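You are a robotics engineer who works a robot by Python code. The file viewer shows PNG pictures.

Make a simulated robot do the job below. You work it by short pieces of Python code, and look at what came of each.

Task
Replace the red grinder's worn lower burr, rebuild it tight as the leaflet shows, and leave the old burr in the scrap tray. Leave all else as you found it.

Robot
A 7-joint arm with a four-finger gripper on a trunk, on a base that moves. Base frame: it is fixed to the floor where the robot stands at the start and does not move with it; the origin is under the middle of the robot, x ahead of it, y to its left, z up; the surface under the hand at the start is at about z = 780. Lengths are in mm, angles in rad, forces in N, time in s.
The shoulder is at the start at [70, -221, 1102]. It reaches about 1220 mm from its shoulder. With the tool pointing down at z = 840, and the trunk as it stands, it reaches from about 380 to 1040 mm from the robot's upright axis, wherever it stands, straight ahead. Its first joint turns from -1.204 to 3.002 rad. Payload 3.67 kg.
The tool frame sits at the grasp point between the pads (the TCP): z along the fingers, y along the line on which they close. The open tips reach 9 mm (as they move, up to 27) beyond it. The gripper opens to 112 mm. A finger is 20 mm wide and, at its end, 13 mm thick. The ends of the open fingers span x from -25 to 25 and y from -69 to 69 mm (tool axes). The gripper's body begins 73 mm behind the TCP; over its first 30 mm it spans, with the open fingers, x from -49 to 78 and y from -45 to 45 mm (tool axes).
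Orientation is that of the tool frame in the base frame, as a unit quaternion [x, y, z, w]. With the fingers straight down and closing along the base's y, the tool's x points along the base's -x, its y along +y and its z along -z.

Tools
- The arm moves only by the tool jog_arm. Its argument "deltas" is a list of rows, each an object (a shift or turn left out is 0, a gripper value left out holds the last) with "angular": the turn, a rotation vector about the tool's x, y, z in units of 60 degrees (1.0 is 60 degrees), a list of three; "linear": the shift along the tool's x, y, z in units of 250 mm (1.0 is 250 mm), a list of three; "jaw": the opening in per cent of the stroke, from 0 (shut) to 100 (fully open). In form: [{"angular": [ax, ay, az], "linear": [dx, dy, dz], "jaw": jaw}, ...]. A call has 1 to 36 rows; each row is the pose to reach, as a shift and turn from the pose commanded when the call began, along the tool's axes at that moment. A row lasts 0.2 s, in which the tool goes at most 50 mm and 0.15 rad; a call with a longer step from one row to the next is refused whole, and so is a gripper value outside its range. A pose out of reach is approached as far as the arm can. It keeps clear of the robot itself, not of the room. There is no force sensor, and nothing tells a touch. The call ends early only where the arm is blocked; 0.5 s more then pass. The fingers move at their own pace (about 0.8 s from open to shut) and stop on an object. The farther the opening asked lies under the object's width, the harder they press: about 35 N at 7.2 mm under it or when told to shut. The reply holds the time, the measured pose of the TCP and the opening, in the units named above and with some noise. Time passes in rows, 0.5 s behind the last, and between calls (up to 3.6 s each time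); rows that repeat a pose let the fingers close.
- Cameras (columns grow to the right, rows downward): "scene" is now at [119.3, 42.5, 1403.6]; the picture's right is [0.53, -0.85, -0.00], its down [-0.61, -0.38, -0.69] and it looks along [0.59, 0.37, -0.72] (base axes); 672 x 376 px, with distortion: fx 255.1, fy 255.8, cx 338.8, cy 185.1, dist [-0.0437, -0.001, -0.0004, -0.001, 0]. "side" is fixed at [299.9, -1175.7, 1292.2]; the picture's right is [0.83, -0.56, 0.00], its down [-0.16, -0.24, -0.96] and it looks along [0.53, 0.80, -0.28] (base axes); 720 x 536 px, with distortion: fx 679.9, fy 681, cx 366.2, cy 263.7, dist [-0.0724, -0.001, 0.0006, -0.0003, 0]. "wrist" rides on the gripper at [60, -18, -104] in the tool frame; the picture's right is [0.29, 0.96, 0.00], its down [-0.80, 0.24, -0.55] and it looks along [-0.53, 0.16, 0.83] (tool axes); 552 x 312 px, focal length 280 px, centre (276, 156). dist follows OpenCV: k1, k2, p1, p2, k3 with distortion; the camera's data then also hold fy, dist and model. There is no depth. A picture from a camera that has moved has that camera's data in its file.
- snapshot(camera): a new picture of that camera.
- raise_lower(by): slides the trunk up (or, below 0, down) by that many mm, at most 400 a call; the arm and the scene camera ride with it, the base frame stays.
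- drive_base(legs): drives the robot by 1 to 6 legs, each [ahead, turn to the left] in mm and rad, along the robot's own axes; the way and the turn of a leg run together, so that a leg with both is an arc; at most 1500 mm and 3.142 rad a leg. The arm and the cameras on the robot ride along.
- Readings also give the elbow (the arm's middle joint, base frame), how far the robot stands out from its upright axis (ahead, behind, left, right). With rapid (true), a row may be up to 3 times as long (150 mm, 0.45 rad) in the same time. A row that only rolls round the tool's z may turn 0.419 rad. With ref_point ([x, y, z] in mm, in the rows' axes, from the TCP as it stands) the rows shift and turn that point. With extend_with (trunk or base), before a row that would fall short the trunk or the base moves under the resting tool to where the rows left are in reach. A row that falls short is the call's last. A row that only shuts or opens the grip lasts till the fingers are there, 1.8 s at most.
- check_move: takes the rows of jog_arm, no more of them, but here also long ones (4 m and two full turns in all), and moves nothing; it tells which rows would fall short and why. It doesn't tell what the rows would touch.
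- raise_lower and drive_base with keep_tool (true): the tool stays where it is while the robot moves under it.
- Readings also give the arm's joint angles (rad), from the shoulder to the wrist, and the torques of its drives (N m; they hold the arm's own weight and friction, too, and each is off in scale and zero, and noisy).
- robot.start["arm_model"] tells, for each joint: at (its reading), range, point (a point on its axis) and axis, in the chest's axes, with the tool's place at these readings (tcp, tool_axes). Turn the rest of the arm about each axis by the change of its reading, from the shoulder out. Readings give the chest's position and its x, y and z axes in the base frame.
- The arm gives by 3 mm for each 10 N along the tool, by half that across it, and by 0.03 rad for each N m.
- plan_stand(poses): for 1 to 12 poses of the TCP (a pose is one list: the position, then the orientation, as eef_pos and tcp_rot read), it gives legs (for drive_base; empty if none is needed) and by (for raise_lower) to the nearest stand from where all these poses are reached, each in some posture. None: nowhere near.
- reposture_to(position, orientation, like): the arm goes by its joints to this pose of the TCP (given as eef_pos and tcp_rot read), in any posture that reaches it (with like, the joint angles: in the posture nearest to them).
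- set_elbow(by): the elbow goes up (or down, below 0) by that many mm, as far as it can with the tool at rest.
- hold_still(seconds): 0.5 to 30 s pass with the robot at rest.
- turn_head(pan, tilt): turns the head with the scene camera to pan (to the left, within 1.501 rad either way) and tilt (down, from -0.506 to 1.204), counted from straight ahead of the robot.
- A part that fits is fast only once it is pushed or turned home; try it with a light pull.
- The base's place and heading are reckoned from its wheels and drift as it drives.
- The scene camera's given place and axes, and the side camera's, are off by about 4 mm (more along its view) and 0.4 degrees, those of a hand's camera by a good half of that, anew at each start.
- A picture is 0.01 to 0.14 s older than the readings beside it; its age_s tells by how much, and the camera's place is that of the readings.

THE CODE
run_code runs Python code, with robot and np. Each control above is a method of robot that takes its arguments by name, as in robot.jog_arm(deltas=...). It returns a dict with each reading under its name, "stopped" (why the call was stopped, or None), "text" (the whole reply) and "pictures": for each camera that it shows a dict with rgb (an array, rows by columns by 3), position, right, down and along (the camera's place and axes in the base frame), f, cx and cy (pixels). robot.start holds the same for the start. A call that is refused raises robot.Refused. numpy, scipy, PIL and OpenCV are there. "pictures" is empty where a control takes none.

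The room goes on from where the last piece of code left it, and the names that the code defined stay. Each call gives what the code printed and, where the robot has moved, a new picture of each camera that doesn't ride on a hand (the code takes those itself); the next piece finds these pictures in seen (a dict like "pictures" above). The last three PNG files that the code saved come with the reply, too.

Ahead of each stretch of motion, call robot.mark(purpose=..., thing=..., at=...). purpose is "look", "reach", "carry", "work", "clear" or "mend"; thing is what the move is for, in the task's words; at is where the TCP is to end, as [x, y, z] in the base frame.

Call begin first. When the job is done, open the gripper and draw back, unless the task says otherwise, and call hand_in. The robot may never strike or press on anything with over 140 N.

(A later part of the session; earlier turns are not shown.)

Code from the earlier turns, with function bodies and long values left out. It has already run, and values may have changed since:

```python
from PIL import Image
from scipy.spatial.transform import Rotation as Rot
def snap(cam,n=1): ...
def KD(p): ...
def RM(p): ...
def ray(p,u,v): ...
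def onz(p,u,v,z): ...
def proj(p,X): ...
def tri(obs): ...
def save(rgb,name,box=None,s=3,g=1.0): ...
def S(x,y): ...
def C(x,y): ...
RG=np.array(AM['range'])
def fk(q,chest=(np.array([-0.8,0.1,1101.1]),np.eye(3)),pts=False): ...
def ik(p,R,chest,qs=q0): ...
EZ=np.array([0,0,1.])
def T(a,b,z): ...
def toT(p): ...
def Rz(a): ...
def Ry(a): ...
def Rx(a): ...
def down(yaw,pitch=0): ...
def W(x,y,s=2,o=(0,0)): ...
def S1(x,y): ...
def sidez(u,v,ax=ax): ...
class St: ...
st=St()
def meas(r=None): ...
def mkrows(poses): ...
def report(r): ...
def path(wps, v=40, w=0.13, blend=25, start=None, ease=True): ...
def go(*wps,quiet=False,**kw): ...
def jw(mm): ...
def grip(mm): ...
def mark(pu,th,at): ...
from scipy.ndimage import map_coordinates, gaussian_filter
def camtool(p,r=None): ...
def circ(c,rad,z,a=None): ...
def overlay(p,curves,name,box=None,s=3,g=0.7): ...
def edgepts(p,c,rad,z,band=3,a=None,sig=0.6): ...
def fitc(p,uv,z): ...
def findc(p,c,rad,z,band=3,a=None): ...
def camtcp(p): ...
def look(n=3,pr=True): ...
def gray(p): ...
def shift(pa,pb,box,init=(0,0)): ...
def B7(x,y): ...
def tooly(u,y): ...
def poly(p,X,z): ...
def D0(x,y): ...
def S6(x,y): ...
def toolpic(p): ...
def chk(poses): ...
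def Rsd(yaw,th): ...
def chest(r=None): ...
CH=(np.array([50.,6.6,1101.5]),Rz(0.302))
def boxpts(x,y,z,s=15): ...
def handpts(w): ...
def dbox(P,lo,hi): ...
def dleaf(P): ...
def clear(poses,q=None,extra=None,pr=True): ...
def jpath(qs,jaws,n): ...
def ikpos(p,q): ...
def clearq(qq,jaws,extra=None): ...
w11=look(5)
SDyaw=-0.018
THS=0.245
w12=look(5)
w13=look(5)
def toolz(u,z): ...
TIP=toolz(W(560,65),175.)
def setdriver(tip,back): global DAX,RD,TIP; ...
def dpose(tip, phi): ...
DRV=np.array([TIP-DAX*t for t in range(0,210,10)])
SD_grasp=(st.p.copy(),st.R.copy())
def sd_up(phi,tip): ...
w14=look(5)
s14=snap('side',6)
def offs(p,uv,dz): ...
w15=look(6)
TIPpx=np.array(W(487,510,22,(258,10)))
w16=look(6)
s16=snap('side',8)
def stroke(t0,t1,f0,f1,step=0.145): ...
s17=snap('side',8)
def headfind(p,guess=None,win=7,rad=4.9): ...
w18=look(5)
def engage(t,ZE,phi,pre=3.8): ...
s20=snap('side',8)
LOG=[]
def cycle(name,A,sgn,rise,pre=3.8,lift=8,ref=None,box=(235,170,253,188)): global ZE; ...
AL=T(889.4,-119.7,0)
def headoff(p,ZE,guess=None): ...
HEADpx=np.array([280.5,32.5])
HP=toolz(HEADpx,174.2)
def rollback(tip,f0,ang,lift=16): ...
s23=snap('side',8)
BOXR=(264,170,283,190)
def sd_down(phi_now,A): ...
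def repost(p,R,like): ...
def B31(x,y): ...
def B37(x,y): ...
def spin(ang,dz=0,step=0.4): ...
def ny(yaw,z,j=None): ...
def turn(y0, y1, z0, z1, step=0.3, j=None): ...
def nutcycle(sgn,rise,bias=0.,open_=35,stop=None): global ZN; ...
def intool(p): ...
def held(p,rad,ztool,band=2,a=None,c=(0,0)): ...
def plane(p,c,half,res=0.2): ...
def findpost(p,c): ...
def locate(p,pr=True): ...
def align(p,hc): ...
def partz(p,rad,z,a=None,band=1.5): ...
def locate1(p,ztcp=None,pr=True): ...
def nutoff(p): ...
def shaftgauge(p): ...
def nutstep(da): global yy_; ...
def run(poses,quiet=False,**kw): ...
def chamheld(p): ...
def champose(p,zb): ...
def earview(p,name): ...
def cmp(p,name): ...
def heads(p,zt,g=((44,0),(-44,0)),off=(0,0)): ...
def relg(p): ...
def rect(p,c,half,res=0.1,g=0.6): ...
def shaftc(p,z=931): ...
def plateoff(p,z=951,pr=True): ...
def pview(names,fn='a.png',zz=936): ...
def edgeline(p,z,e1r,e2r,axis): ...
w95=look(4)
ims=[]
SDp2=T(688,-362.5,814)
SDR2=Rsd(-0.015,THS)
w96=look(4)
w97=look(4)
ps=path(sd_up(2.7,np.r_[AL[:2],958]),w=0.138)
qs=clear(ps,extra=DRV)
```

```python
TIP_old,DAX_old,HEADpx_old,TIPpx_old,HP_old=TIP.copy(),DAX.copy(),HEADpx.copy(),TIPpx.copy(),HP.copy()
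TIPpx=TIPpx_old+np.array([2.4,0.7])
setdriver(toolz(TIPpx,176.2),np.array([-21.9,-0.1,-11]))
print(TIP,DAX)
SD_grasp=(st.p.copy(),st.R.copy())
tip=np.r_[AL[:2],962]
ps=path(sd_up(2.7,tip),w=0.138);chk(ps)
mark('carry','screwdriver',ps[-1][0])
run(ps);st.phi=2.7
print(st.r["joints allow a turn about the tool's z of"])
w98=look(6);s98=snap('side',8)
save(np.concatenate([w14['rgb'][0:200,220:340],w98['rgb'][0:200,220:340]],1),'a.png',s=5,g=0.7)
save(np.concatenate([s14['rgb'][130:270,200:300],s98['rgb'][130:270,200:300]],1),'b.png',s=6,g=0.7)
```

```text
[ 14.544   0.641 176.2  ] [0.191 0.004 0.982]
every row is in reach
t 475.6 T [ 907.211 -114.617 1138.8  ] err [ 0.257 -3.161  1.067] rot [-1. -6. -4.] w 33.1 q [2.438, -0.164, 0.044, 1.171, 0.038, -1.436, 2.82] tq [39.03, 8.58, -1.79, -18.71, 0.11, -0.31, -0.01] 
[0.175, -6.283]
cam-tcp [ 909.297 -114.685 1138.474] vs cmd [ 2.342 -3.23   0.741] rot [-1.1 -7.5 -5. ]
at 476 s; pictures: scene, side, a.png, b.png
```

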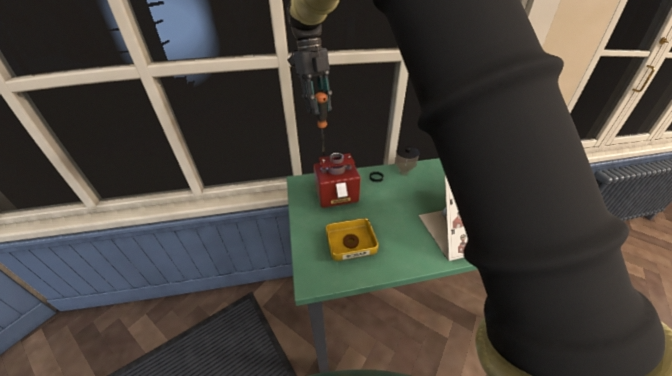

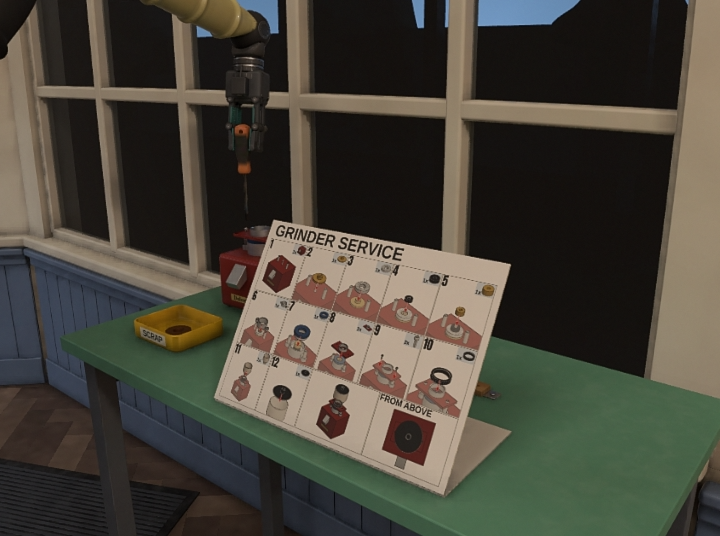

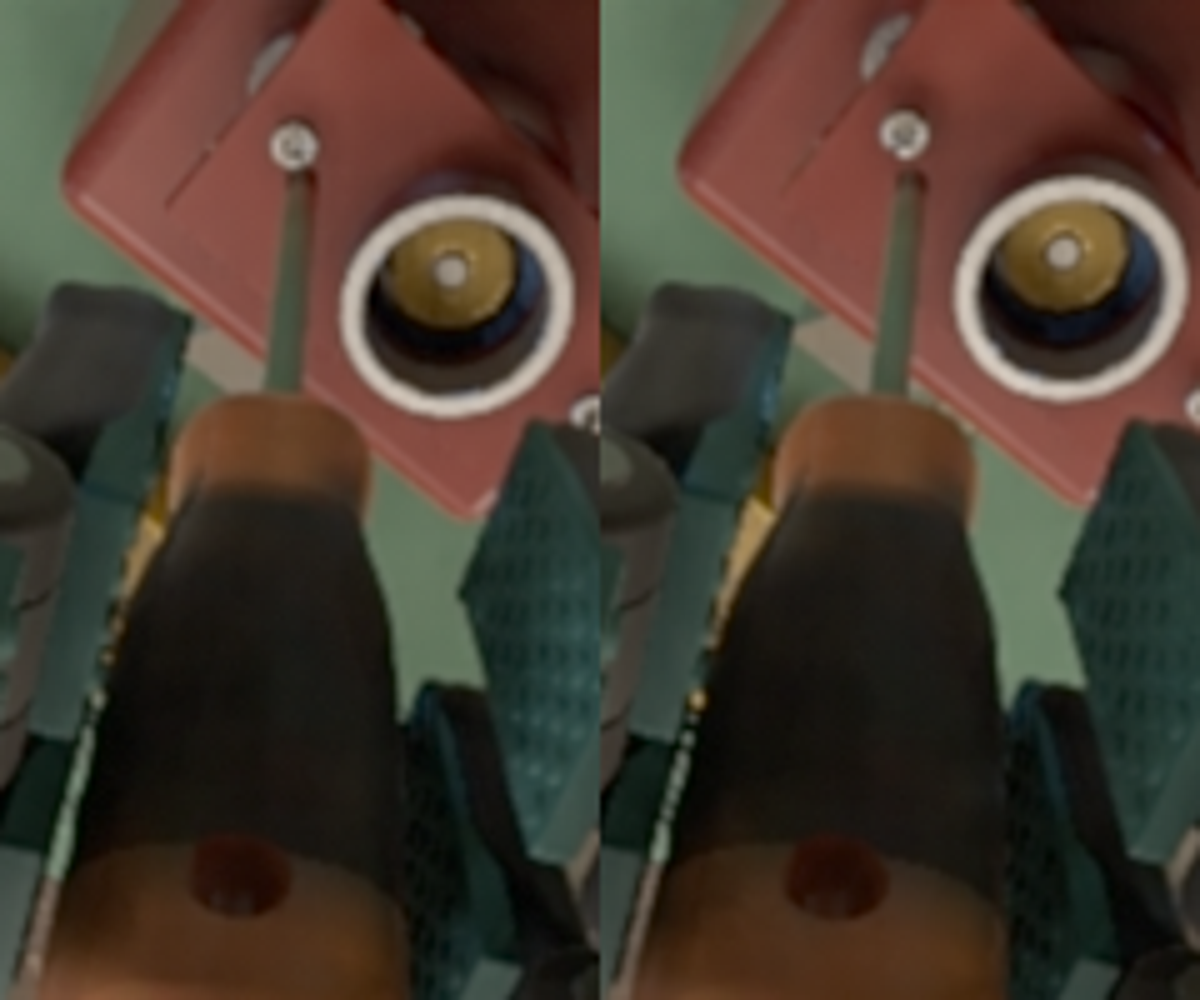

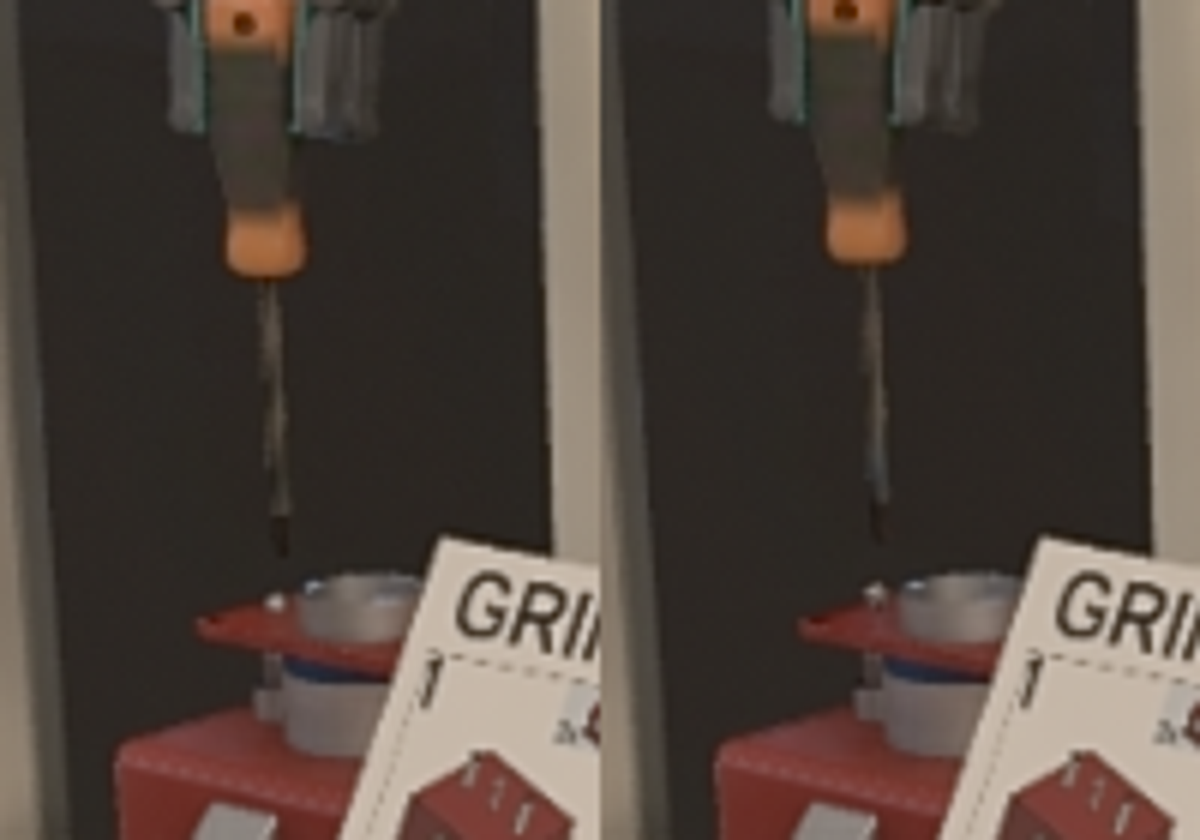

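```python
print(RG)
def shaftline(p,rows=range(42,70)):
    im=p['rgb'];f=im[...,1]/np.maximum(im[...,0],1);out=[]
    for y in rows:
        x0=int(round(280.5-(y-33)*0.085));xs=np.arange(x0-7,x0+8);g_=f[y,xs];g_=np.clip(g_-np.median(g_[[0,1,-2,-1]]),0,None)
        g_=np.where(g_>0.25*g_.max(),g_,0);out.append((y,(g_*xs).sum()/g_.sum()))
    out=np.array(out);c=np.polyfit(out[:,0]-33,out[:,1],1);return c
for nm in ['w14','w15','w98']: print(nm,shaftline(globals()[nm]))
print('collar',shift(w14,w98,(258,74,292,102)),'hole',shift(w14,w98,(255,165,282,186)))
save(np.concatenate([w14['rgb'][15:55,262:298],w98['rgb'][15:55,262:298],w97['rgb'][15:55,262:298],w13['rgb'][15:55,262:298]],1),'a.png',s=10,g=0.7)
# joint path for a full stroke
q=np.array(st.r['joint angles'])
for ph in np.arange(2.7,-4.0,-0.5):
    q,e=ik(*dpose(np.r_[AL[:2],945],ph),CH,q);print(round(ph,2),q,round(e,1))
```

```text
[[-1.152  2.967]
 [-0.401  2.566]
 [-2.566  2.566]
 [ 0.035  2.513]
 [-2.862  2.862]
 [-2.007  2.007]
 [-3.002  3.002]]
w14 [ -0.074 279.192]
w15 [ -0.062 278.614]
w98 [ -0.101 281.417]
collar [0.698 0.35 ] hole [-0.901  0.49 ]
2.7 [ 2.422 -0.165  0.046  1.181  0.039 -1.415  2.819] 0.0
2.2 [ 2.452 -0.136  0.147  1.237 -0.12  -1.35   2.427] 0.0
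1.7 [ 2.493 -0.081  0.252  1.326 -0.279 -1.254  2.045] 0.0
1.2 [ 2.526  0.004  0.356  1.427 -0.437 -1.154  1.668] 0.0
0.7 [ 2.537  0.117  0.456  1.515 -0.584 -1.076  1.279] 0.0
0.2 [ 2.517  0.247  0.558  1.57  -0.706 -1.042  0.856] 0.0
-0.3 [ 2.462  0.372  0.671  1.58  -0.784 -1.064  0.388] 0.0
-0.8 [ 2.378  0.465  0.791  1.544 -0.815 -1.139 -0.117] 0.0
-1.3 [ 2.283  0.509  0.909  1.468 -0.819 -1.257 -0.635] 0.0
-1.8 [ 2.194  0.504  1.009  1.37  -0.824 -1.397 -1.145] 0.0
-2.3 [ 2.124  0.467  1.087  1.273 -0.851 -1.54  -1.64 ] 0.0
-2.8 [ 2.076  0.419  1.145  1.2   -0.906 -1.66  -2.122] 0.0
-3.3 [ 2.05   0.381  1.187  1.172 -0.987 -1.74  -2.591] 0.0
-3.8 [ 1.945  0.389  1.401  1.2   -1.21  -1.864 -3.002] 0.0
at 476 s; pictures: a.png
```

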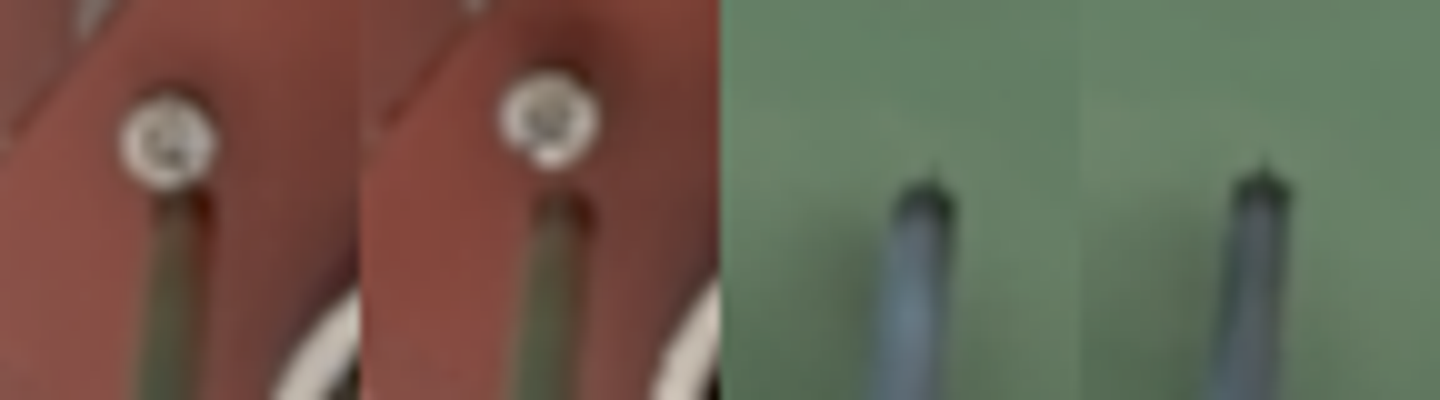

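```python
TIPpx=TIPpx_old+np.array([2.1,0.3]);HEADpx=HEADpx_old+np.array([2.1,0.3])
TIPn=toolz(TIPpx,176.3);HP=toolz(HEADpx,174.0)
setdriver(TIPn,np.array([-21.7,0.0,-11]));print(TIP,DAX,HP)
PHI_HI=2.7;PHI_LO=2.7-2*np.pi
for nm in ['w14','w15','w16','w17','w18','w19','w20']:
    p=globals()[nm];a,R=camtcp(p);print(nm,toT(a+R@TIP_old),'x',toT(R[:,0]))
tp=np.r_[AL[:2],962]
p_,R_=dpose(tp,PHI_HI)
rb=[(p_,R_@Rz(-2*np.pi*i/16),st.jaw) for i in range(1,17)]
chk(rb)
sk=[(*dpose(tp,PHI_LO+2*np.pi*i/12),st.jaw) for i in range(1,13)]
r=robot.check_move(deltas=mkrows(rb[3::4]+sk[:12]));print(r['text'])
```

```text
[ 14.776   0.278 176.3  ] [0.191 0.001 0.982] [ 15.527   0.831 174.   ]
w14 [ 894.01  -120.989  959.135] x [ 0.887  0.423 -0.185]
w15 [ 890.533 -121.469  945.686] x [ 0.887  0.421 -0.188]
w16 [ 890.936 -120.29   941.386] x [ 0.887  0.421 -0.188]
w17 [ 889.759 -119.472  941.733] x [-0.924 -0.333 -0.19 ]
w18 [ 888.37  -119.7    950.304] x [-0.838 -0.512 -0.187]
w19 [ 892.772 -120.607  941.096] x [ 0.928  0.322 -0.187]
w20 [ 890.181 -118.601  941.356] x [-0.839 -0.509 -0.192]
every row is in reach
would fall short: row 5, 6, 7, 8, 9, 10, 11 (row 5: the arm would meet the robot's body; short by 3.0 mm and 0.157 rad; another posture of the arm reaches the last pose; with extend_with the robot looks for a place from which the rows are in reach)
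at 476 s; pictures: scene, side
```

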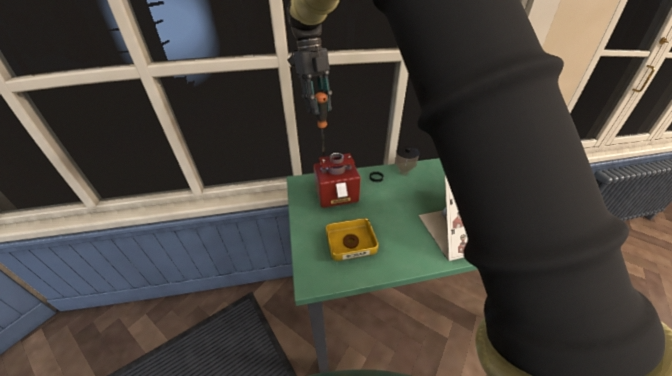

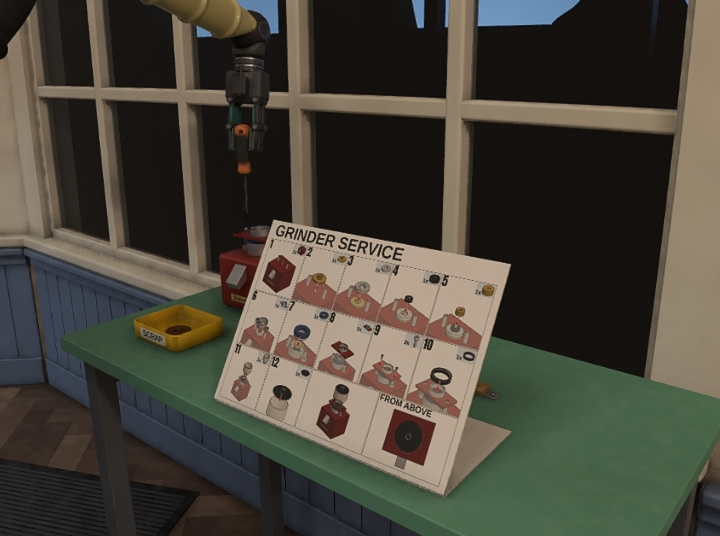

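```python
def rollto(tip,f1,f0):
    p,R=dpose(tip,f1);ang=f0-f1;n=int(np.ceil(abs(ang)/0.41))
    return [(p,R@Rz(ang*i/n),st.jaw) for i in range(1,n+1)]+[(*dpose(tip,f0),st.jaw)]
for A_ in (AL,):
  for D in (5.4,5.6,5.8,6.0):
    tp=np.r_[A_[:2],955]
    rb=rollto(tp,2.7,2.7-D);sk=[(*dpose(tp,2.7-D+D*i/14),st.jaw) for i in range(1,15)]
    print(D,Rot.from_matrix(rb[-2][1].T@rb[-1][1]).magnitude().round(3),robot.check_move(deltas=mkrows(rb+sk))['text'])
```

```text
Traceback (most recent call last):
  File "code125", line 9, in <module>
    print(D,Rot.from_matrix(rb[-2][1].T@rb[-1][1]).magnitude().round(3),robot.check_move(deltas=mkrows(rb+sk))['text'])
            ^^^^^^^^^^^^^^^^^^^^^^^^^^^^^^^^^^^^^^^^^^^^^^^^^^^^^^^^
AttributeError: 'float' object has no attribute 'round'
at 476 s; pictures: none, as the robot has not moved
```

```python
for A_ in (AL,):
  for D in (5.4,5.6,5.8,6.0):
    tp=np.r_[A_[:2],955]
    rb=rollto(tp,2.7,2.7-D);sk=[(*dpose(tp,2.7-D+D*i/14),st.jaw) for i in range(1,15)]
    print(D,round(Rot.from_matrix(rb[-2][1].T@rb[-1][1]).magnitude(),3),robot.check_move(deltas=mkrows(rb+sk))['text'])
```

```text
5.4 0.164 every row is in reach
5.6 0.129 every row is in reach
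5.8 0.092 every row is in reach
6.0 0.054 every row is in reach
at 476 s; pictures: scene, side
```

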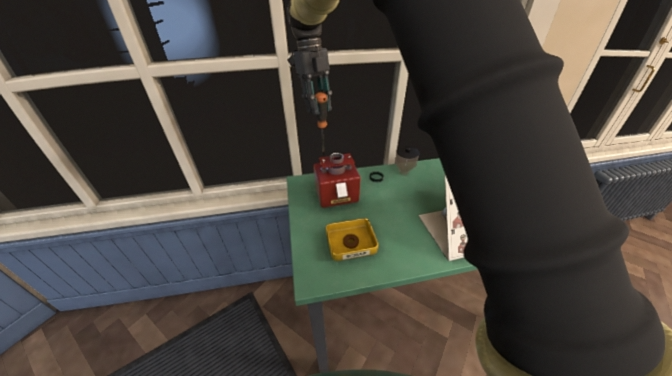

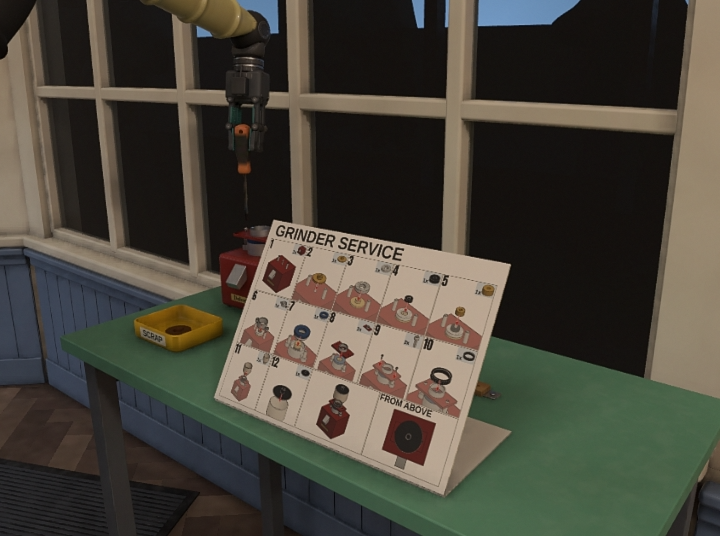

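```python
for hi in (2.7,2.85):
  for D in (6.15,2*np.pi):
    tp=np.r_[AL[:2],955]
    rb=[(*dpose(tp,hi),st.jaw)]+rollto(tp,hi,hi-D);sk=[(*dpose(tp,hi-D+D*i/16),st.jaw) for i in range(1,15)]
    try: print(hi,D,robot.check_move(deltas=mkrows(rb+sk))['text'])
    except Exception as e: print(hi,D,e)
for nm in ['w21','w22','w23','w24']:
    p=globals()[nm];a,R=camtcp(p);print(nm,toT(a+R@TIP_old),'x',toT(R[:,0]))
for L in LOG:
    print([toT(camtcp(p)[0]+camtcp(p)[1]@TIP_old) for p in (L[0],L[2])])
```

```text
2.7 6.15 every row is in reach
2.7 6.283185307179586 would fall short: row 20, 21, 22, 23, 24, 25, 26, 27 (row 20: the arm would meet the robot's body; short by 7.0 mm and 0.419 rad; another posture of the arm reaches the last pose; with extend_with the robot looks for a place from which the rows are in reach)
2.85 6.15 every row is in reach
2.85 6.283185307179586 every row is in reach
w21 [ 894.26  -207.204  946.795] x [-0.837 -0.513 -0.191]
w22 [ 892.541 -206.642  941.445] x [-0.836 -0.512 -0.199]
w23 [ 892.996 -207.136  941.617] x [-0.84  -0.507 -0.194]
w24 [ 862.539 -366.04   784.334] x [ 0.239 -0.008  0.971]
[array([ 890.784, -121.018,  948.999]), array([ 889.344, -119.737,  941.376])]
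[array([ 888.784, -116.891,  950.114]), array([ 890.105, -120.199,  942.641])]
[array([ 890.013, -117.594,  951.089]), array([ 889.485, -119.95 ,  944.254])]
[array([ 891.376, -120.768,  948.994]), array([ 890.312, -118.633,  944.338])]
[array([ 890.895, -119.791,  951.72 ]), array([ 889.903, -119.574,  945.29 ])]
[array([ 892.806, -205.535,  949.682]), array([ 893.53 , -207.012,  943.323])]
[array([ 893.704, -207.779,  948.144]), array([ 892.875, -206.751,  942.937])]
[array([ 894.302, -208.197,  950.204]), array([ 893.769, -206.776,  944.849])]
[array([ 894.917, -208.418,  949.429]), array([ 893.251, -206.574,  944.716])]
[array([ 891.465, -206.316,  951.347]), array([ 891.402, -205.246,  944.294])]
at 476 s; pictures: scene, side
```

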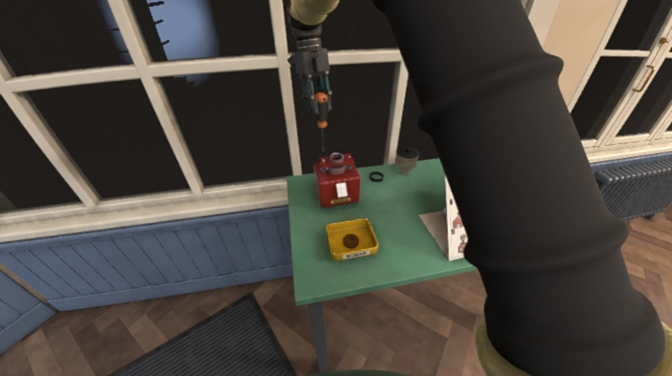

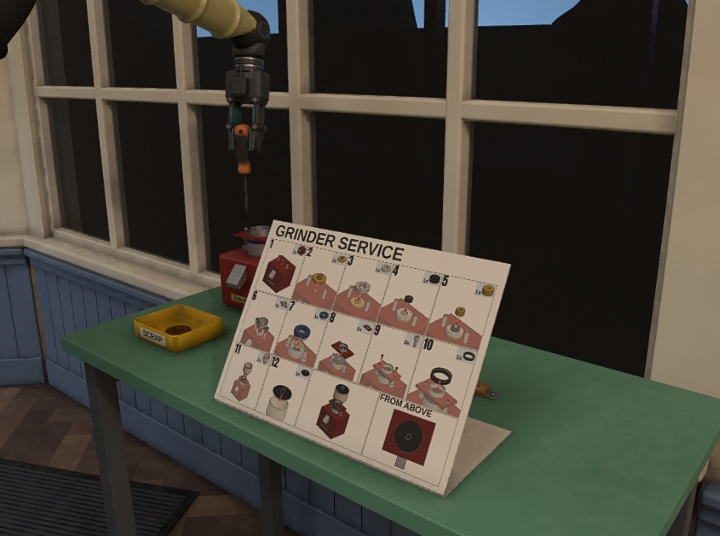

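```python
PHI_HI=2.7;PHI_LO=-3.0;ZE=945.0
AL2=AL.copy()
tp=np.r_[AL2[:2],962]
ps=rollto(tp,2.7,PHI_LO)+[(*dpose(np.r_[AL2[:2],z],PHI_LO),st.jaw) for z in (955,951)]
mark('work','left screw',dpose(np.r_[AL2[:2],ZE],PHI_HI)[0])
run(ps);st.phi=PHI_LO
w99=look(5);s99=snap('side',8)
d=headoff(w99,ZE)
save(w99['rgb'],'a.png',(240,0,340,90),8,0.7)
save(s99['rgb'],'b.png',(200,130,300,270),6,0.7)
```

```text
t 479.6 T [ 908.257 -122.194 1126.6  ] err [-0.151  0.196 -0.274] rot [ 1.  2. -6.] w 33.1 q [2.054, 0.405, 1.189, 1.178, -0.951, -1.716, -2.299] tq [42.88, -2.45, 20.28, -8.58, 0.53, -0.37, -0.11] 
cam-tcp [ 909.551 -123.411 1126.826] vs cmd [ 1.144 -1.021 -0.047] rot [ 2.1  2.5 -6.8]
head px [281.662  30.968] 11.5 dz 5.9 off [-0.716  1.026  0.   ] screw by cam [ 890.495 -119.919  947.189]
at 480 s; pictures: scene, side, a.png, b.png
```

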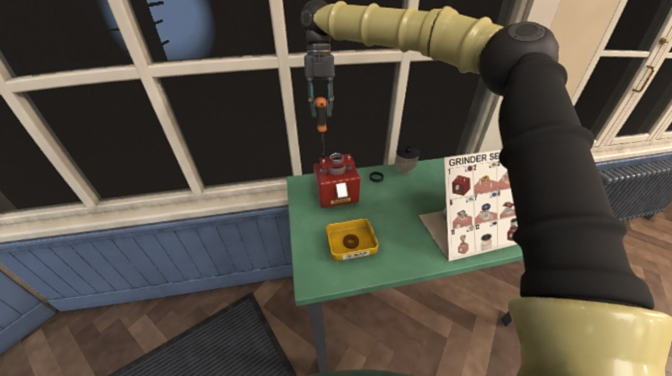

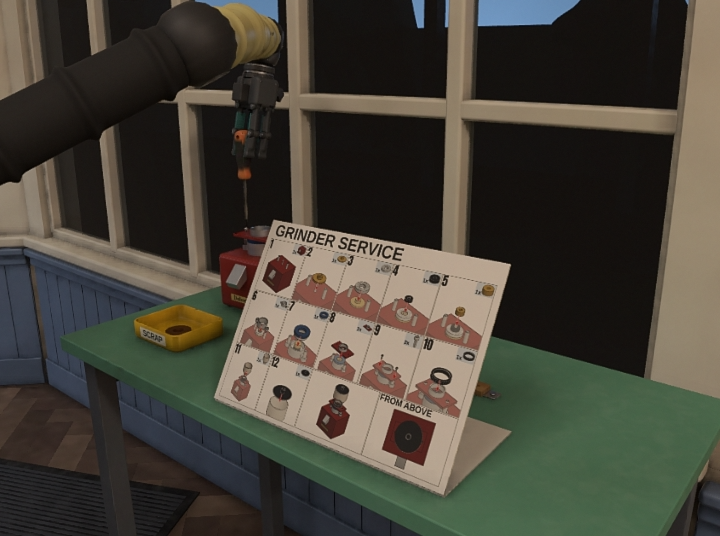

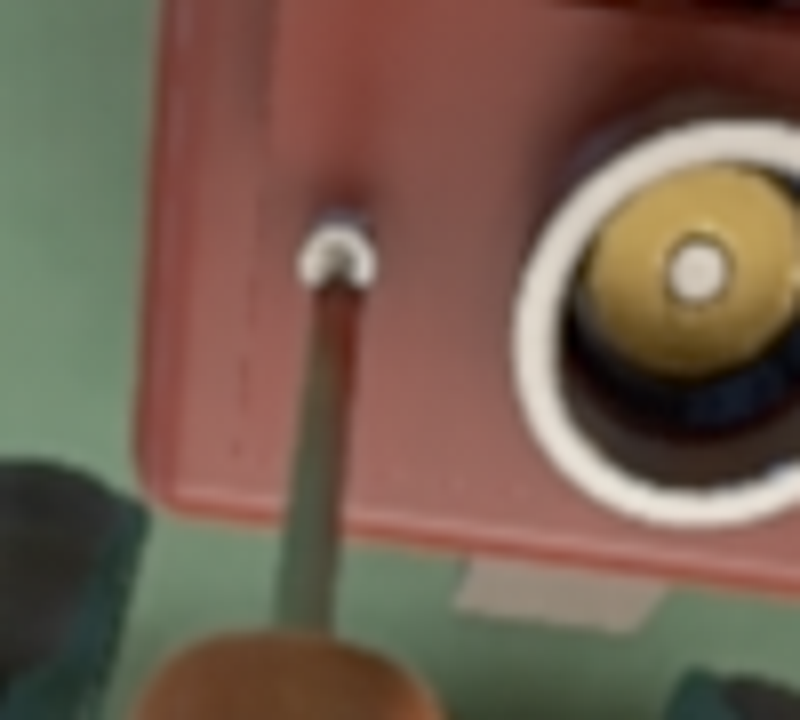

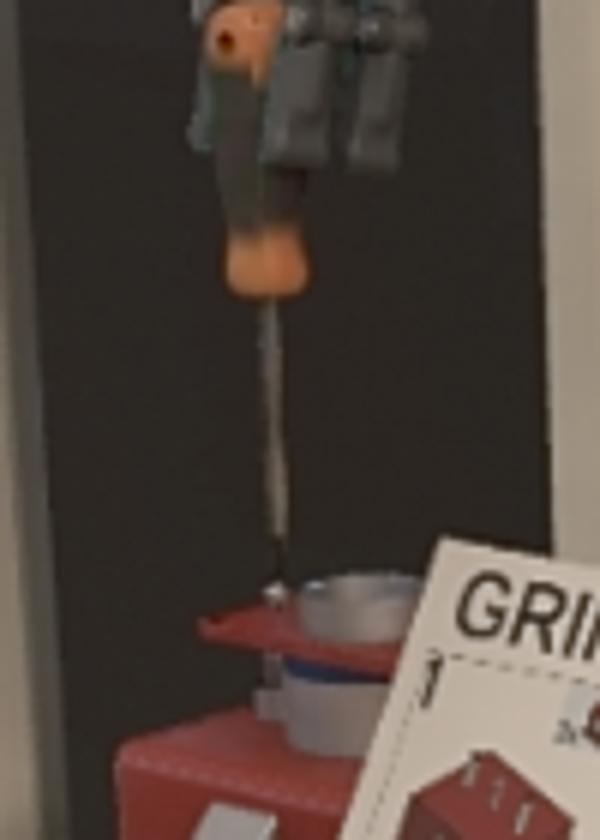

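```python
t=np.r_[AL2[:2],ZE]+d*0.7
run(engage(t,ZE,PHI_LO,3.0))
w100=look(5);s100=snap('side',10)
print(headfind(w100),HEADpx,'tip',toT(meas()[0]+meas()[1]@TIP),toT(camtcp(w100)[0]+camtcp(w100)[1]@TIP))
BOXL=(235,168,253,186)
print('collar vs tight',shift(s16,s100,(235,170,253,188),(0,-1.5))*2.1)
save(np.concatenate([w16['rgb'][10:60,255:305],w100['rgb'][10:60,255:305]],1),'a.png',s=10,g=0.7)
save(np.concatenate([s16['rgb'][150:260,215:285],s100['rgb'][150:260,215:285]],1),'b.png',s=8,g=0.7)
```

```text
t 480.7 T [ 909.422 -121.831 1120.3  ] err [ 1.516 -0.159  2.426] rot [-1.  3.  2.] w 33.1 q [2.044, 0.405, 1.197, 1.178, -0.96, -1.719, -2.302] tq [39.24, -3.98, 18.65, -7.49, 0.58, 0.01, -0.07] 
cam-tcp [ 909.635 -122.831 1120.52 ] vs cmd [ 1.728 -1.159  2.646] rot [-1.   4.6  2.6]
(array([282.8,  34.4]), np.float64(11.458778663382494)) [282.6  32.8] tip [ 889.938 -119.289  944.476] [ 889.811 -120.36   944.733]
collar vs tight [ 1.619 -4.118]
at 481 s; pictures: scene, side, a.png, b.png
```

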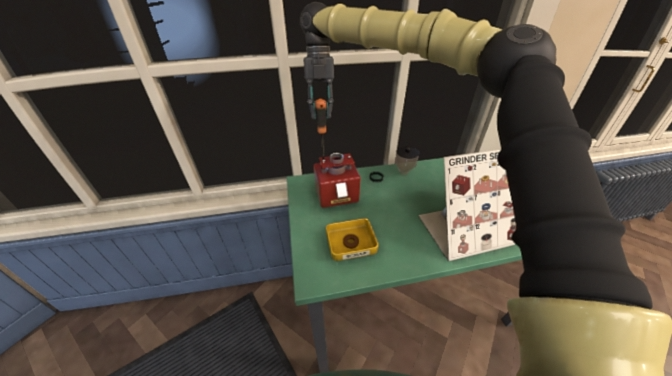

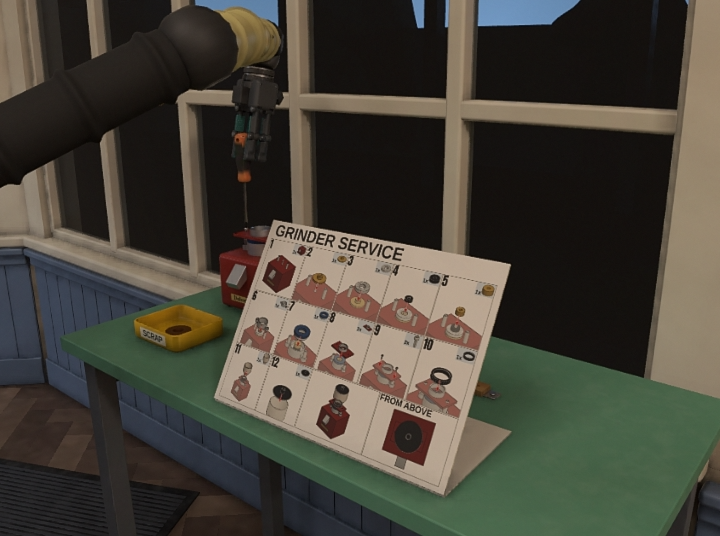

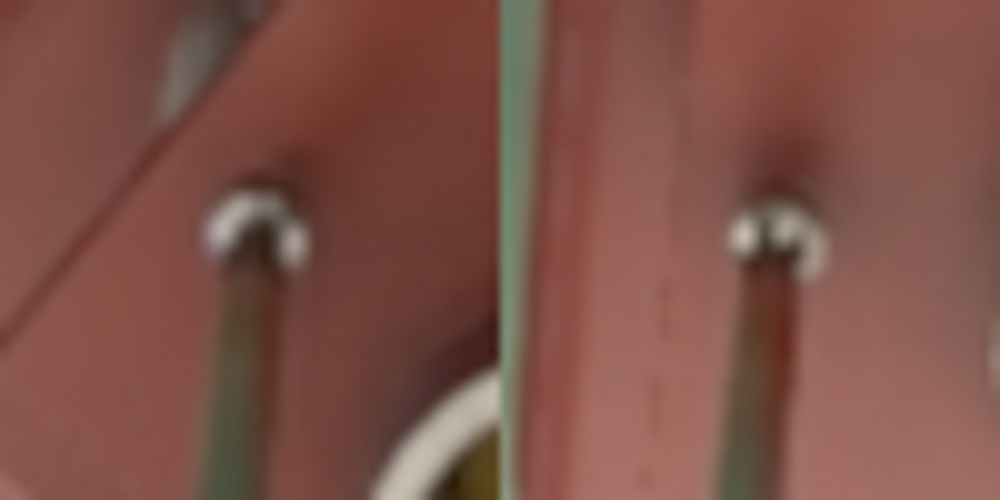

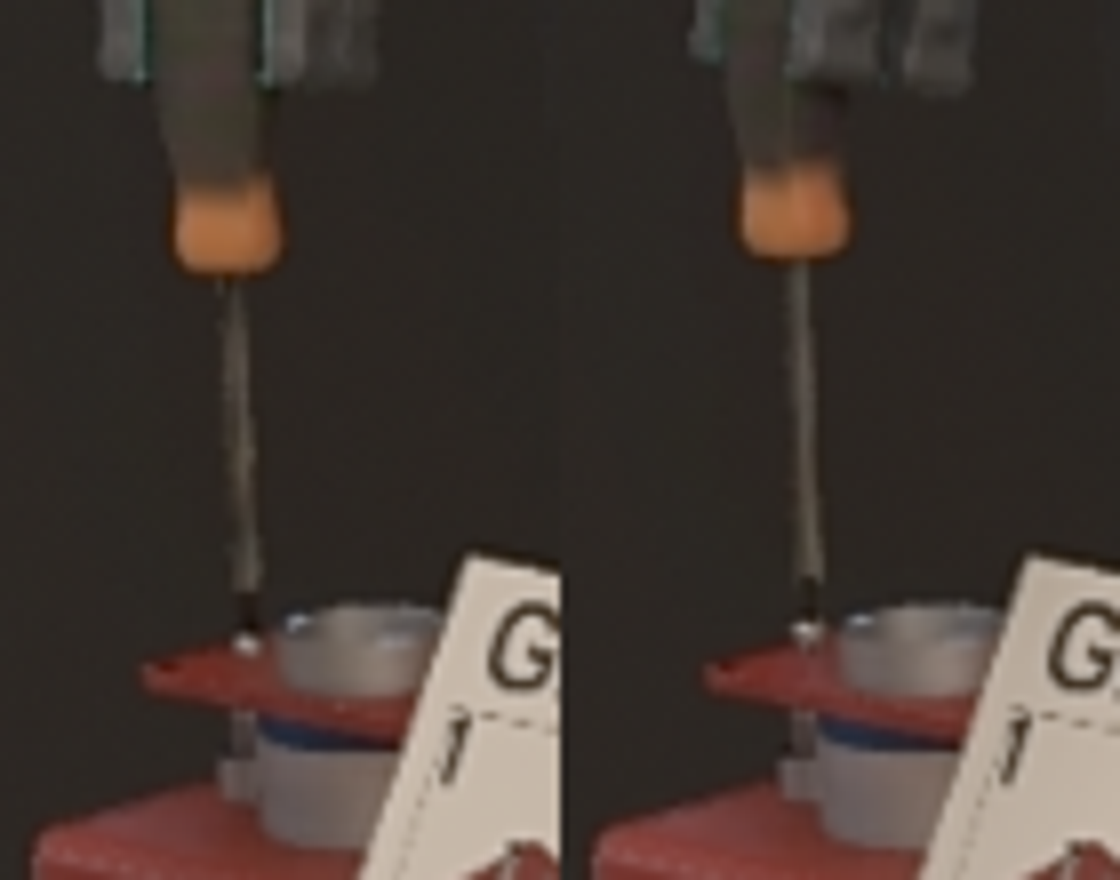

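```python
ZE=944.8
tb=np.r_[AL2[:2],ZE-3.8]
ps=stroke(tb,tb-EZ*0.7,PHI_LO,PHI_HI)
run(ps[:20],quiet=True) if False else None
run(ps[:36],quiet=True);run(ps[36:]);st.phi=PHI_HI;ZE-=0.7
w101=look(5);s101=snap('side',10)
print(headfind(w101),HEADpx,'tip',toT(meas()[0]+meas()[1]@TIP),toT(camtcp(w101)[0]+camtcp(w101)[1]@TIP))
print('collar vs tight',shift(s16,s101,(235,170,253,188),(0,-1.5))*2.1,'in hand',shift(w98,w101,(255,165,282,186)))
save(np.concatenate([w16['rgb'][10:110,235:335],w101['rgb'][10:110,235:335]],1),'a.png',s=6,g=0.7)
save(np.concatenate([s16['rgb'][150:260,215:285],s101['rgb'][150:260,215:285]],1),'b.png',s=8,g=0.7)
```

```text
t 489.8 T [ 906.768 -112.061 1119.1  ] err [ 0.02  -0.583  2.926] rot [ 3.  1. -2.] w 33.1 q [2.421, -0.134, 0.096, 1.187, -0.014, -1.412, 2.857] tq [34.43, 7.06, -1.83, -13.44, -0.15, -0.12, 0.05] 
cam-tcp [ 909.431 -112.538 1119.444] vs cmd [ 2.683 -1.06   3.271] rot [ 3.5  1.3 -5.1]
(array([282.8,  35. ]), np.float64(15.717288514317952)) [282.6  32.8] tip [ 889.232 -119.759  943.221] [ 891.816 -120.05   943.566]
collar vs tight [ 1.07  -2.282] in hand [ 0.171 -0.235]
at 490 s; pictures: scene, side, a.png, b.png
```

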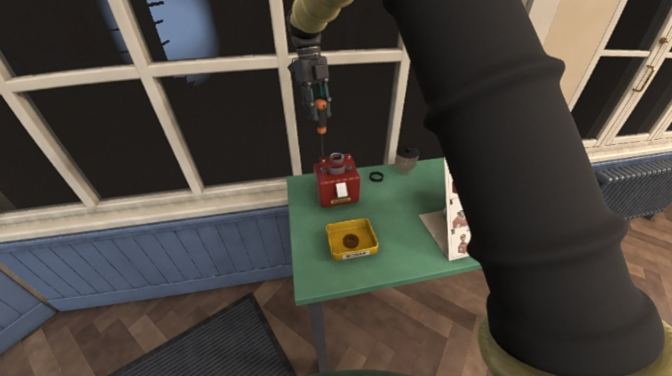

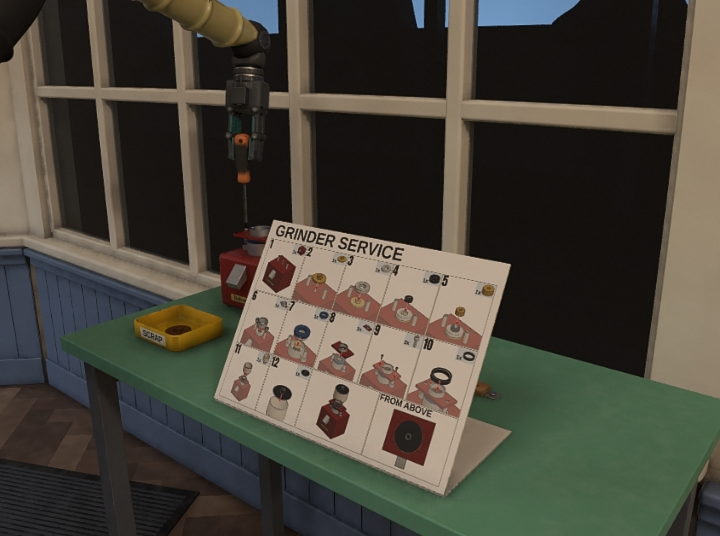

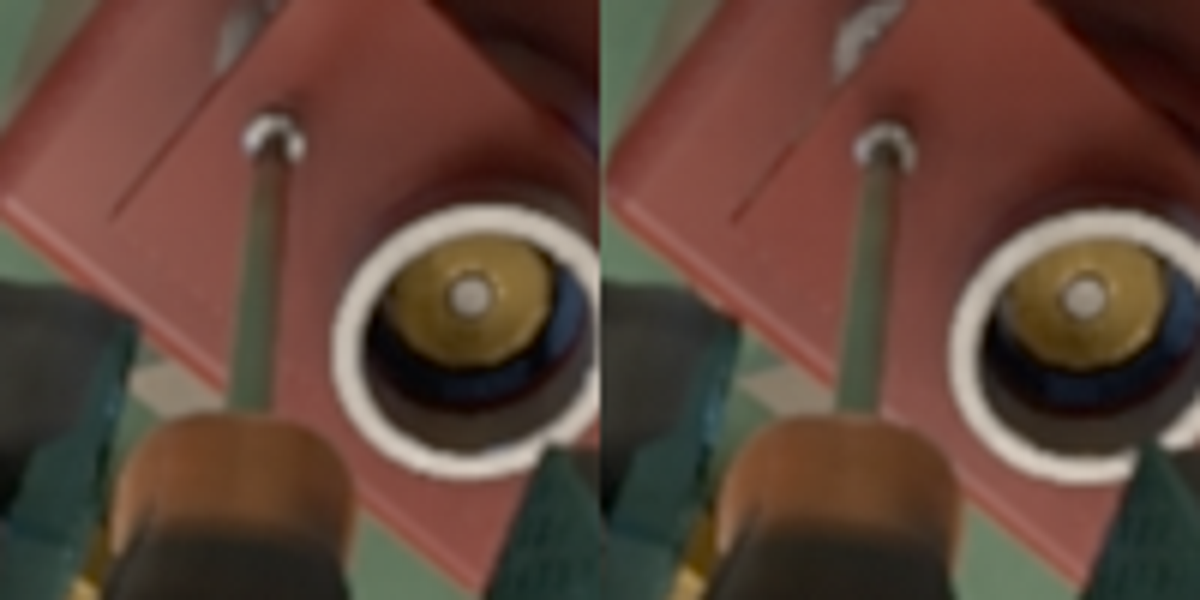

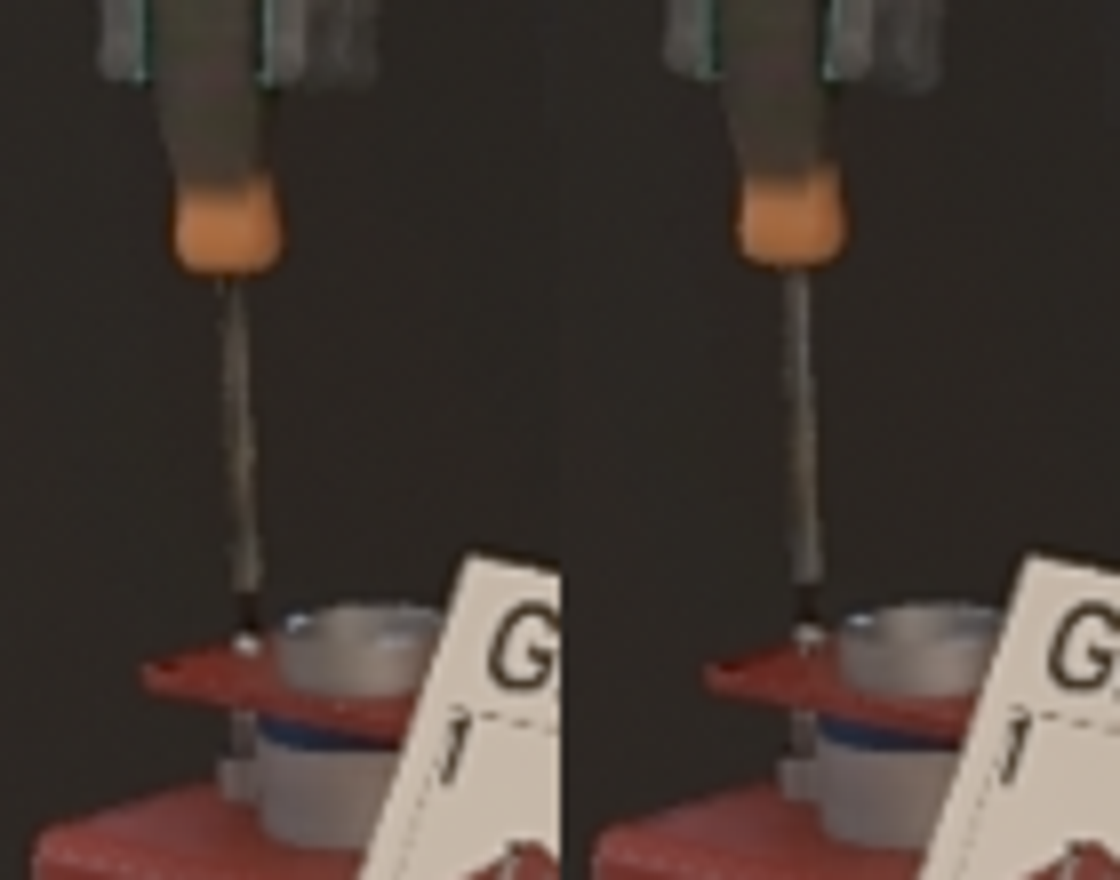

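```python
def colz(s,box=(235,170,253,188)):
    # height of the collar's lower edge in the side picture (px), from the red channel
    im=s['rgb'][...,0]-s['rgb'][...,2];x0,y0,x1,y1=box
    sub=im[y0:y1+4,x0:x1+2];prof=np.clip(sub-15,0,None).sum(0);cx=(prof*np.arange(len(prof))).sum()/prof.sum()+x0
    ys=np.arange(y0,y1+3,0.05);v=np.mean([map_coordinates(im,[ys,np.full_like(ys,cx+dx)],order=3) for dx in (-3,-2,-1,0,1,2,3)],0)
    top=v.max();i=v.argmax();lo=v[-20:].mean();j=i+np.argmax(v[i:]<(top+lo)/2)
    return round(cx,2),round(ys[j],2)
for nm in ['s16','s17','s20','s100','s101']: print(nm,colz(globals()[nm]),shift(s16,globals()[nm],(235,170,253,188))*2.1)
for L in LOG[:5]: print(colz(L[3]),shift(s16,L[3],(235,170,253,188))*2.1)
print('right',colz(s23,BOXR))
for L in LOG[5:]: print(colz(L[3],BOXR),shift(s23,L[3],BOXR)*2.1)
sv=(HEADpx.copy(),TIPpx.copy());HEADpx,TIPpx=HEADpx_old,TIPpx_old
for nm in ['w16','w17','w19','w20','w22','w23']: print(nm,headfind(globals()[nm]))
for L in LOG: print(headfind(L[2]))
HEADpx,TIPpx=sv
print('head in side', shift(s14,s98,(242,226,250,234),(0,-1.5))*2.1)
save(np.concatenate([x['rgb'][218:242,236:258] for x in (s14,s16,s17,s20,s98,s100,s101)],1),'a.png',s=10,g=0.7)
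```

```text
s16 (np.float64(242.85), np.float64(183.1)) [-0.  0.]
s17 (np.float64(243.11), np.float64(183.55)) [1.164 0.954]
s20 (np.float64(243.24), np.float64(183.1)) [0.83  0.132]
s100 (np.float64(243.83), np.float64(181.2)) [ 1.619 -4.118]
s101 (np.float64(243.46), np.float64(182.1)) [ 1.07  -2.282]
(np.float64(243.09), np.float64(182.85)) [ 0.585 -0.32 ]
(np.float64(243.33), np.float64(182.6)) [ 1.278 -1.045]
(np.float64(243.25), np.float64(182.15)) [ 0.794 -1.959]
(np.float64(242.95), np.float64(181.95)) [ 0.223 -2.448]
(np.float64(242.9), np.float64(182.05)) [ 0.104 -2.279]
right (np.float64(273.08), np.float64(187.8))
(np.float64(273.04), np.float64(187.45)) [-0.076 -0.898]
(np.float64(272.95), np.float64(187.05)) [-0.35  -1.726]
(np.float64(273.19), np.float64(186.7)) [ 0.054 -2.415]
(np.float64(273.05), np.float64(186.3)) [-0.164 -3.289]
(np.float64(272.74), np.float64(186.35)) [-0.988 -3.24 ]
w16 (array([280.3,  33.3]), np.float64(16.768206127075857))
w17 (array([280.3,  32.3]), np.float64(27.809934782525303))
w19 (array([280.3,  33.3]), np.float64(9.500004792047053))
w20 (array([280.7,  32.3]), np.float64(28.05696744925152))
w22 (array([280.1,  32.1]), np.float64(27.131790632289533))
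w23 (array([280.3,  31.9]), np.float64(26.259235977883876))
(array([280.5,  32.9]), np.float64(26.278825464057377))
(array([280.9,  32.1]), np.float64(27.585145520004474))
(array([280.9,  31.9]), np.float64(26.255676632735916))
(array([280.1,  32.7]), np.float64(26.536660490301873))
(array([280.3,  32.9]), np.float64(26.247006819644078))
(array([280.3,  31.7]), np.float64(27.111844238789047))
(array([280.3,  31.7]), np.float64(26.521474203654414))
(array([281.1,  30.7]), np.float64(26.16255960113647))
(array([280.5,  30.9]), np.float64(26.2251873164199))
(array([279.9,  31.3]), np.float64(24.825000840989773))
head in side [-0.144 -3.621]
at 490 s; pictures: a.png
```

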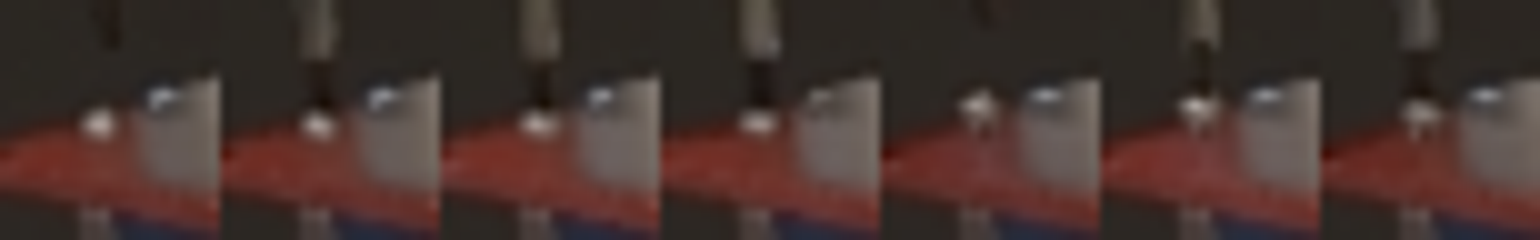

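```python
HEADpx=np.array([282.7,33.6]);HP=toolz(HEADpx,174.0)
LOG2=[]
def rewind(A,f0,lift):
    tp=np.r_[A[:2],ZE]
    ps=[(*dpose(tp+EZ*z,st.phi),st.jaw) for z in (4,lift)]+rollto(tp+EZ*lift,st.phi,f0)[:-1]
    p1,R1=ps[-1][:2];p2,R2=dpose(tp+EZ*lift,f0);rv=Rot.from_matrix(R1.T@R2).as_rotvec();n=int(np.ceil(np.linalg.norm(rv)/0.145))
    t1=p1+R1@TIP
    for i in range(1,n+1):
        R=R1@Rot.from_rotvec(rv*i/n).as_matrix();ps.append((t1+(tp+EZ*lift-t1)*i/n-R@TIP,R,st.jaw))
    return ps+[(*dpose(tp+EZ*6.5,f0),st.jaw)]
def state(ref,box,tag=''):
    wb=look(3,False);sb=snap('side',10);m,Rm=meas();a,R=camtcp(wb)
    print(tag,'px',headfind(wb)[0],'tip',toT((m+Rm@TIP+a+R@TIP)/2),'collar',shift(ref,sb,box)*2.1,'in hand',shift(w98,wb,(255,165,282,186)))
    return wb,sb
def cycle2(name,A,f0,f1,lift,ref,box,pre=3.8):
    global ZE
    mark('work',name,dpose(np.r_[A[:2],ZE],f1)[0])
    run(rewind(A,f0,lift),quiet=True);st.phi=f0
    wa=look(3,False);sa=snap('side',10);d=headoff(wa,ZE)
    if np.linalg.norm(d)>4: raise RuntimeError('head not where expected')
    tp=np.r_[A[:2],ZE];t=tp+(d*0.6 if np.linalg.norm(d)>0.8 else 0);tb=tp-EZ*pre;rise=-0.8*(f1-f0)/(2*np.pi)
    ps=engage(t,ZE,f0,pre)+stroke(tb,tb+EZ*rise,f0,f1,0.148)
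    run(ps[:36],quiet=len(ps)>36)
    if len(ps)>36: run(ps[36:])
    st.phi=f1;ZE+=rise
    wb,sb=state(ref,box);LOG2.append((wa,sa,wb,sb));return wa,sa,wb,sb
ZE=943.6
ps=rewind(AL2,-2.03,13);print(len(ps),len(stroke(tb,tb,-2.03,2.7,0.148)))
tipsT=np.array([toT(p+R@TIP) for p,R,j in ps]);print(np.c_[tipsT,np.linalg.norm(tipsT[:,:2]-[890.7,-163.7],axis=1)])
```

```text
17 33
[[ 889.4   -119.7    947.6     44.019]
 [ 889.4   -119.7    956.6     44.019]
 [ 886.056 -114.981  956.805   48.94 ]
 [ 881.195 -111.898  957.411   52.667]
 [ 875.564 -110.924  958.326   54.904]
 [ 870.025 -112.208  959.41    55.487]
 [ 865.429 -115.554  960.496   54.375]
 [ 862.48  -120.448  961.418   51.643]
 [ 861.631 -126.14   962.034   47.495]
 [ 863.011 -131.757  962.25    42.273]
 [ 866.41  -136.437  962.033   36.514]
 [ 871.305 -139.462  961.416   31.042]
 [ 876.946 -140.37   960.493   27.083]
 [ 882.469 -139.019  959.407   26.017]
 [ 885.934 -129.36   958.003   34.67 ]
 [ 889.4   -119.7    956.6     44.019]
 [ 889.4   -119.7    950.1     44.019]]
at 490 s; pictures: none, as the robot has not moved
```

```python
PHI_LO=-2.03
BL=(235,170,253,188)
wa,sa,wb,sb=cycle2('left screw',AL2,PHI_LO,PHI_HI,955-ZE,s16,BL)
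print('head',shift(s14,sa,(242,227,250,234),(0,-1))*2.1)
save(np.concatenate([x['rgb'][218:242,236:258] for x in (s14,s98,s99,sa,s101,sb,s17)],1),'a.png',s=10,g=0.7)
```

```text
head px [283.983  28.928] 21.6 dz 7.0 off [ 0.442 -1.812  0.   ] screw by cam [ 889.642 -120.634  945.753]
t 501.7 T [ 906.667 -109.09  1118.9  ] err [-0.081  2.389  3.828] rot [-11.   0.   4.] w 33.1 q [2.416, -0.113, 0.143, 1.185, -0.073, -1.412, 2.889] tq [31.86, 5.8, 1.55, -13.79, 1.44, 0.09, -0.19] 
 px [282.9  35.4] tip [ 889.675 -119.595  942.693] collar [ 0.167 -2.138] in hand [ 0.492 -0.813]
head [ 0.369 -2.438]
at 502 s; pictures: scene, side, a.png
```

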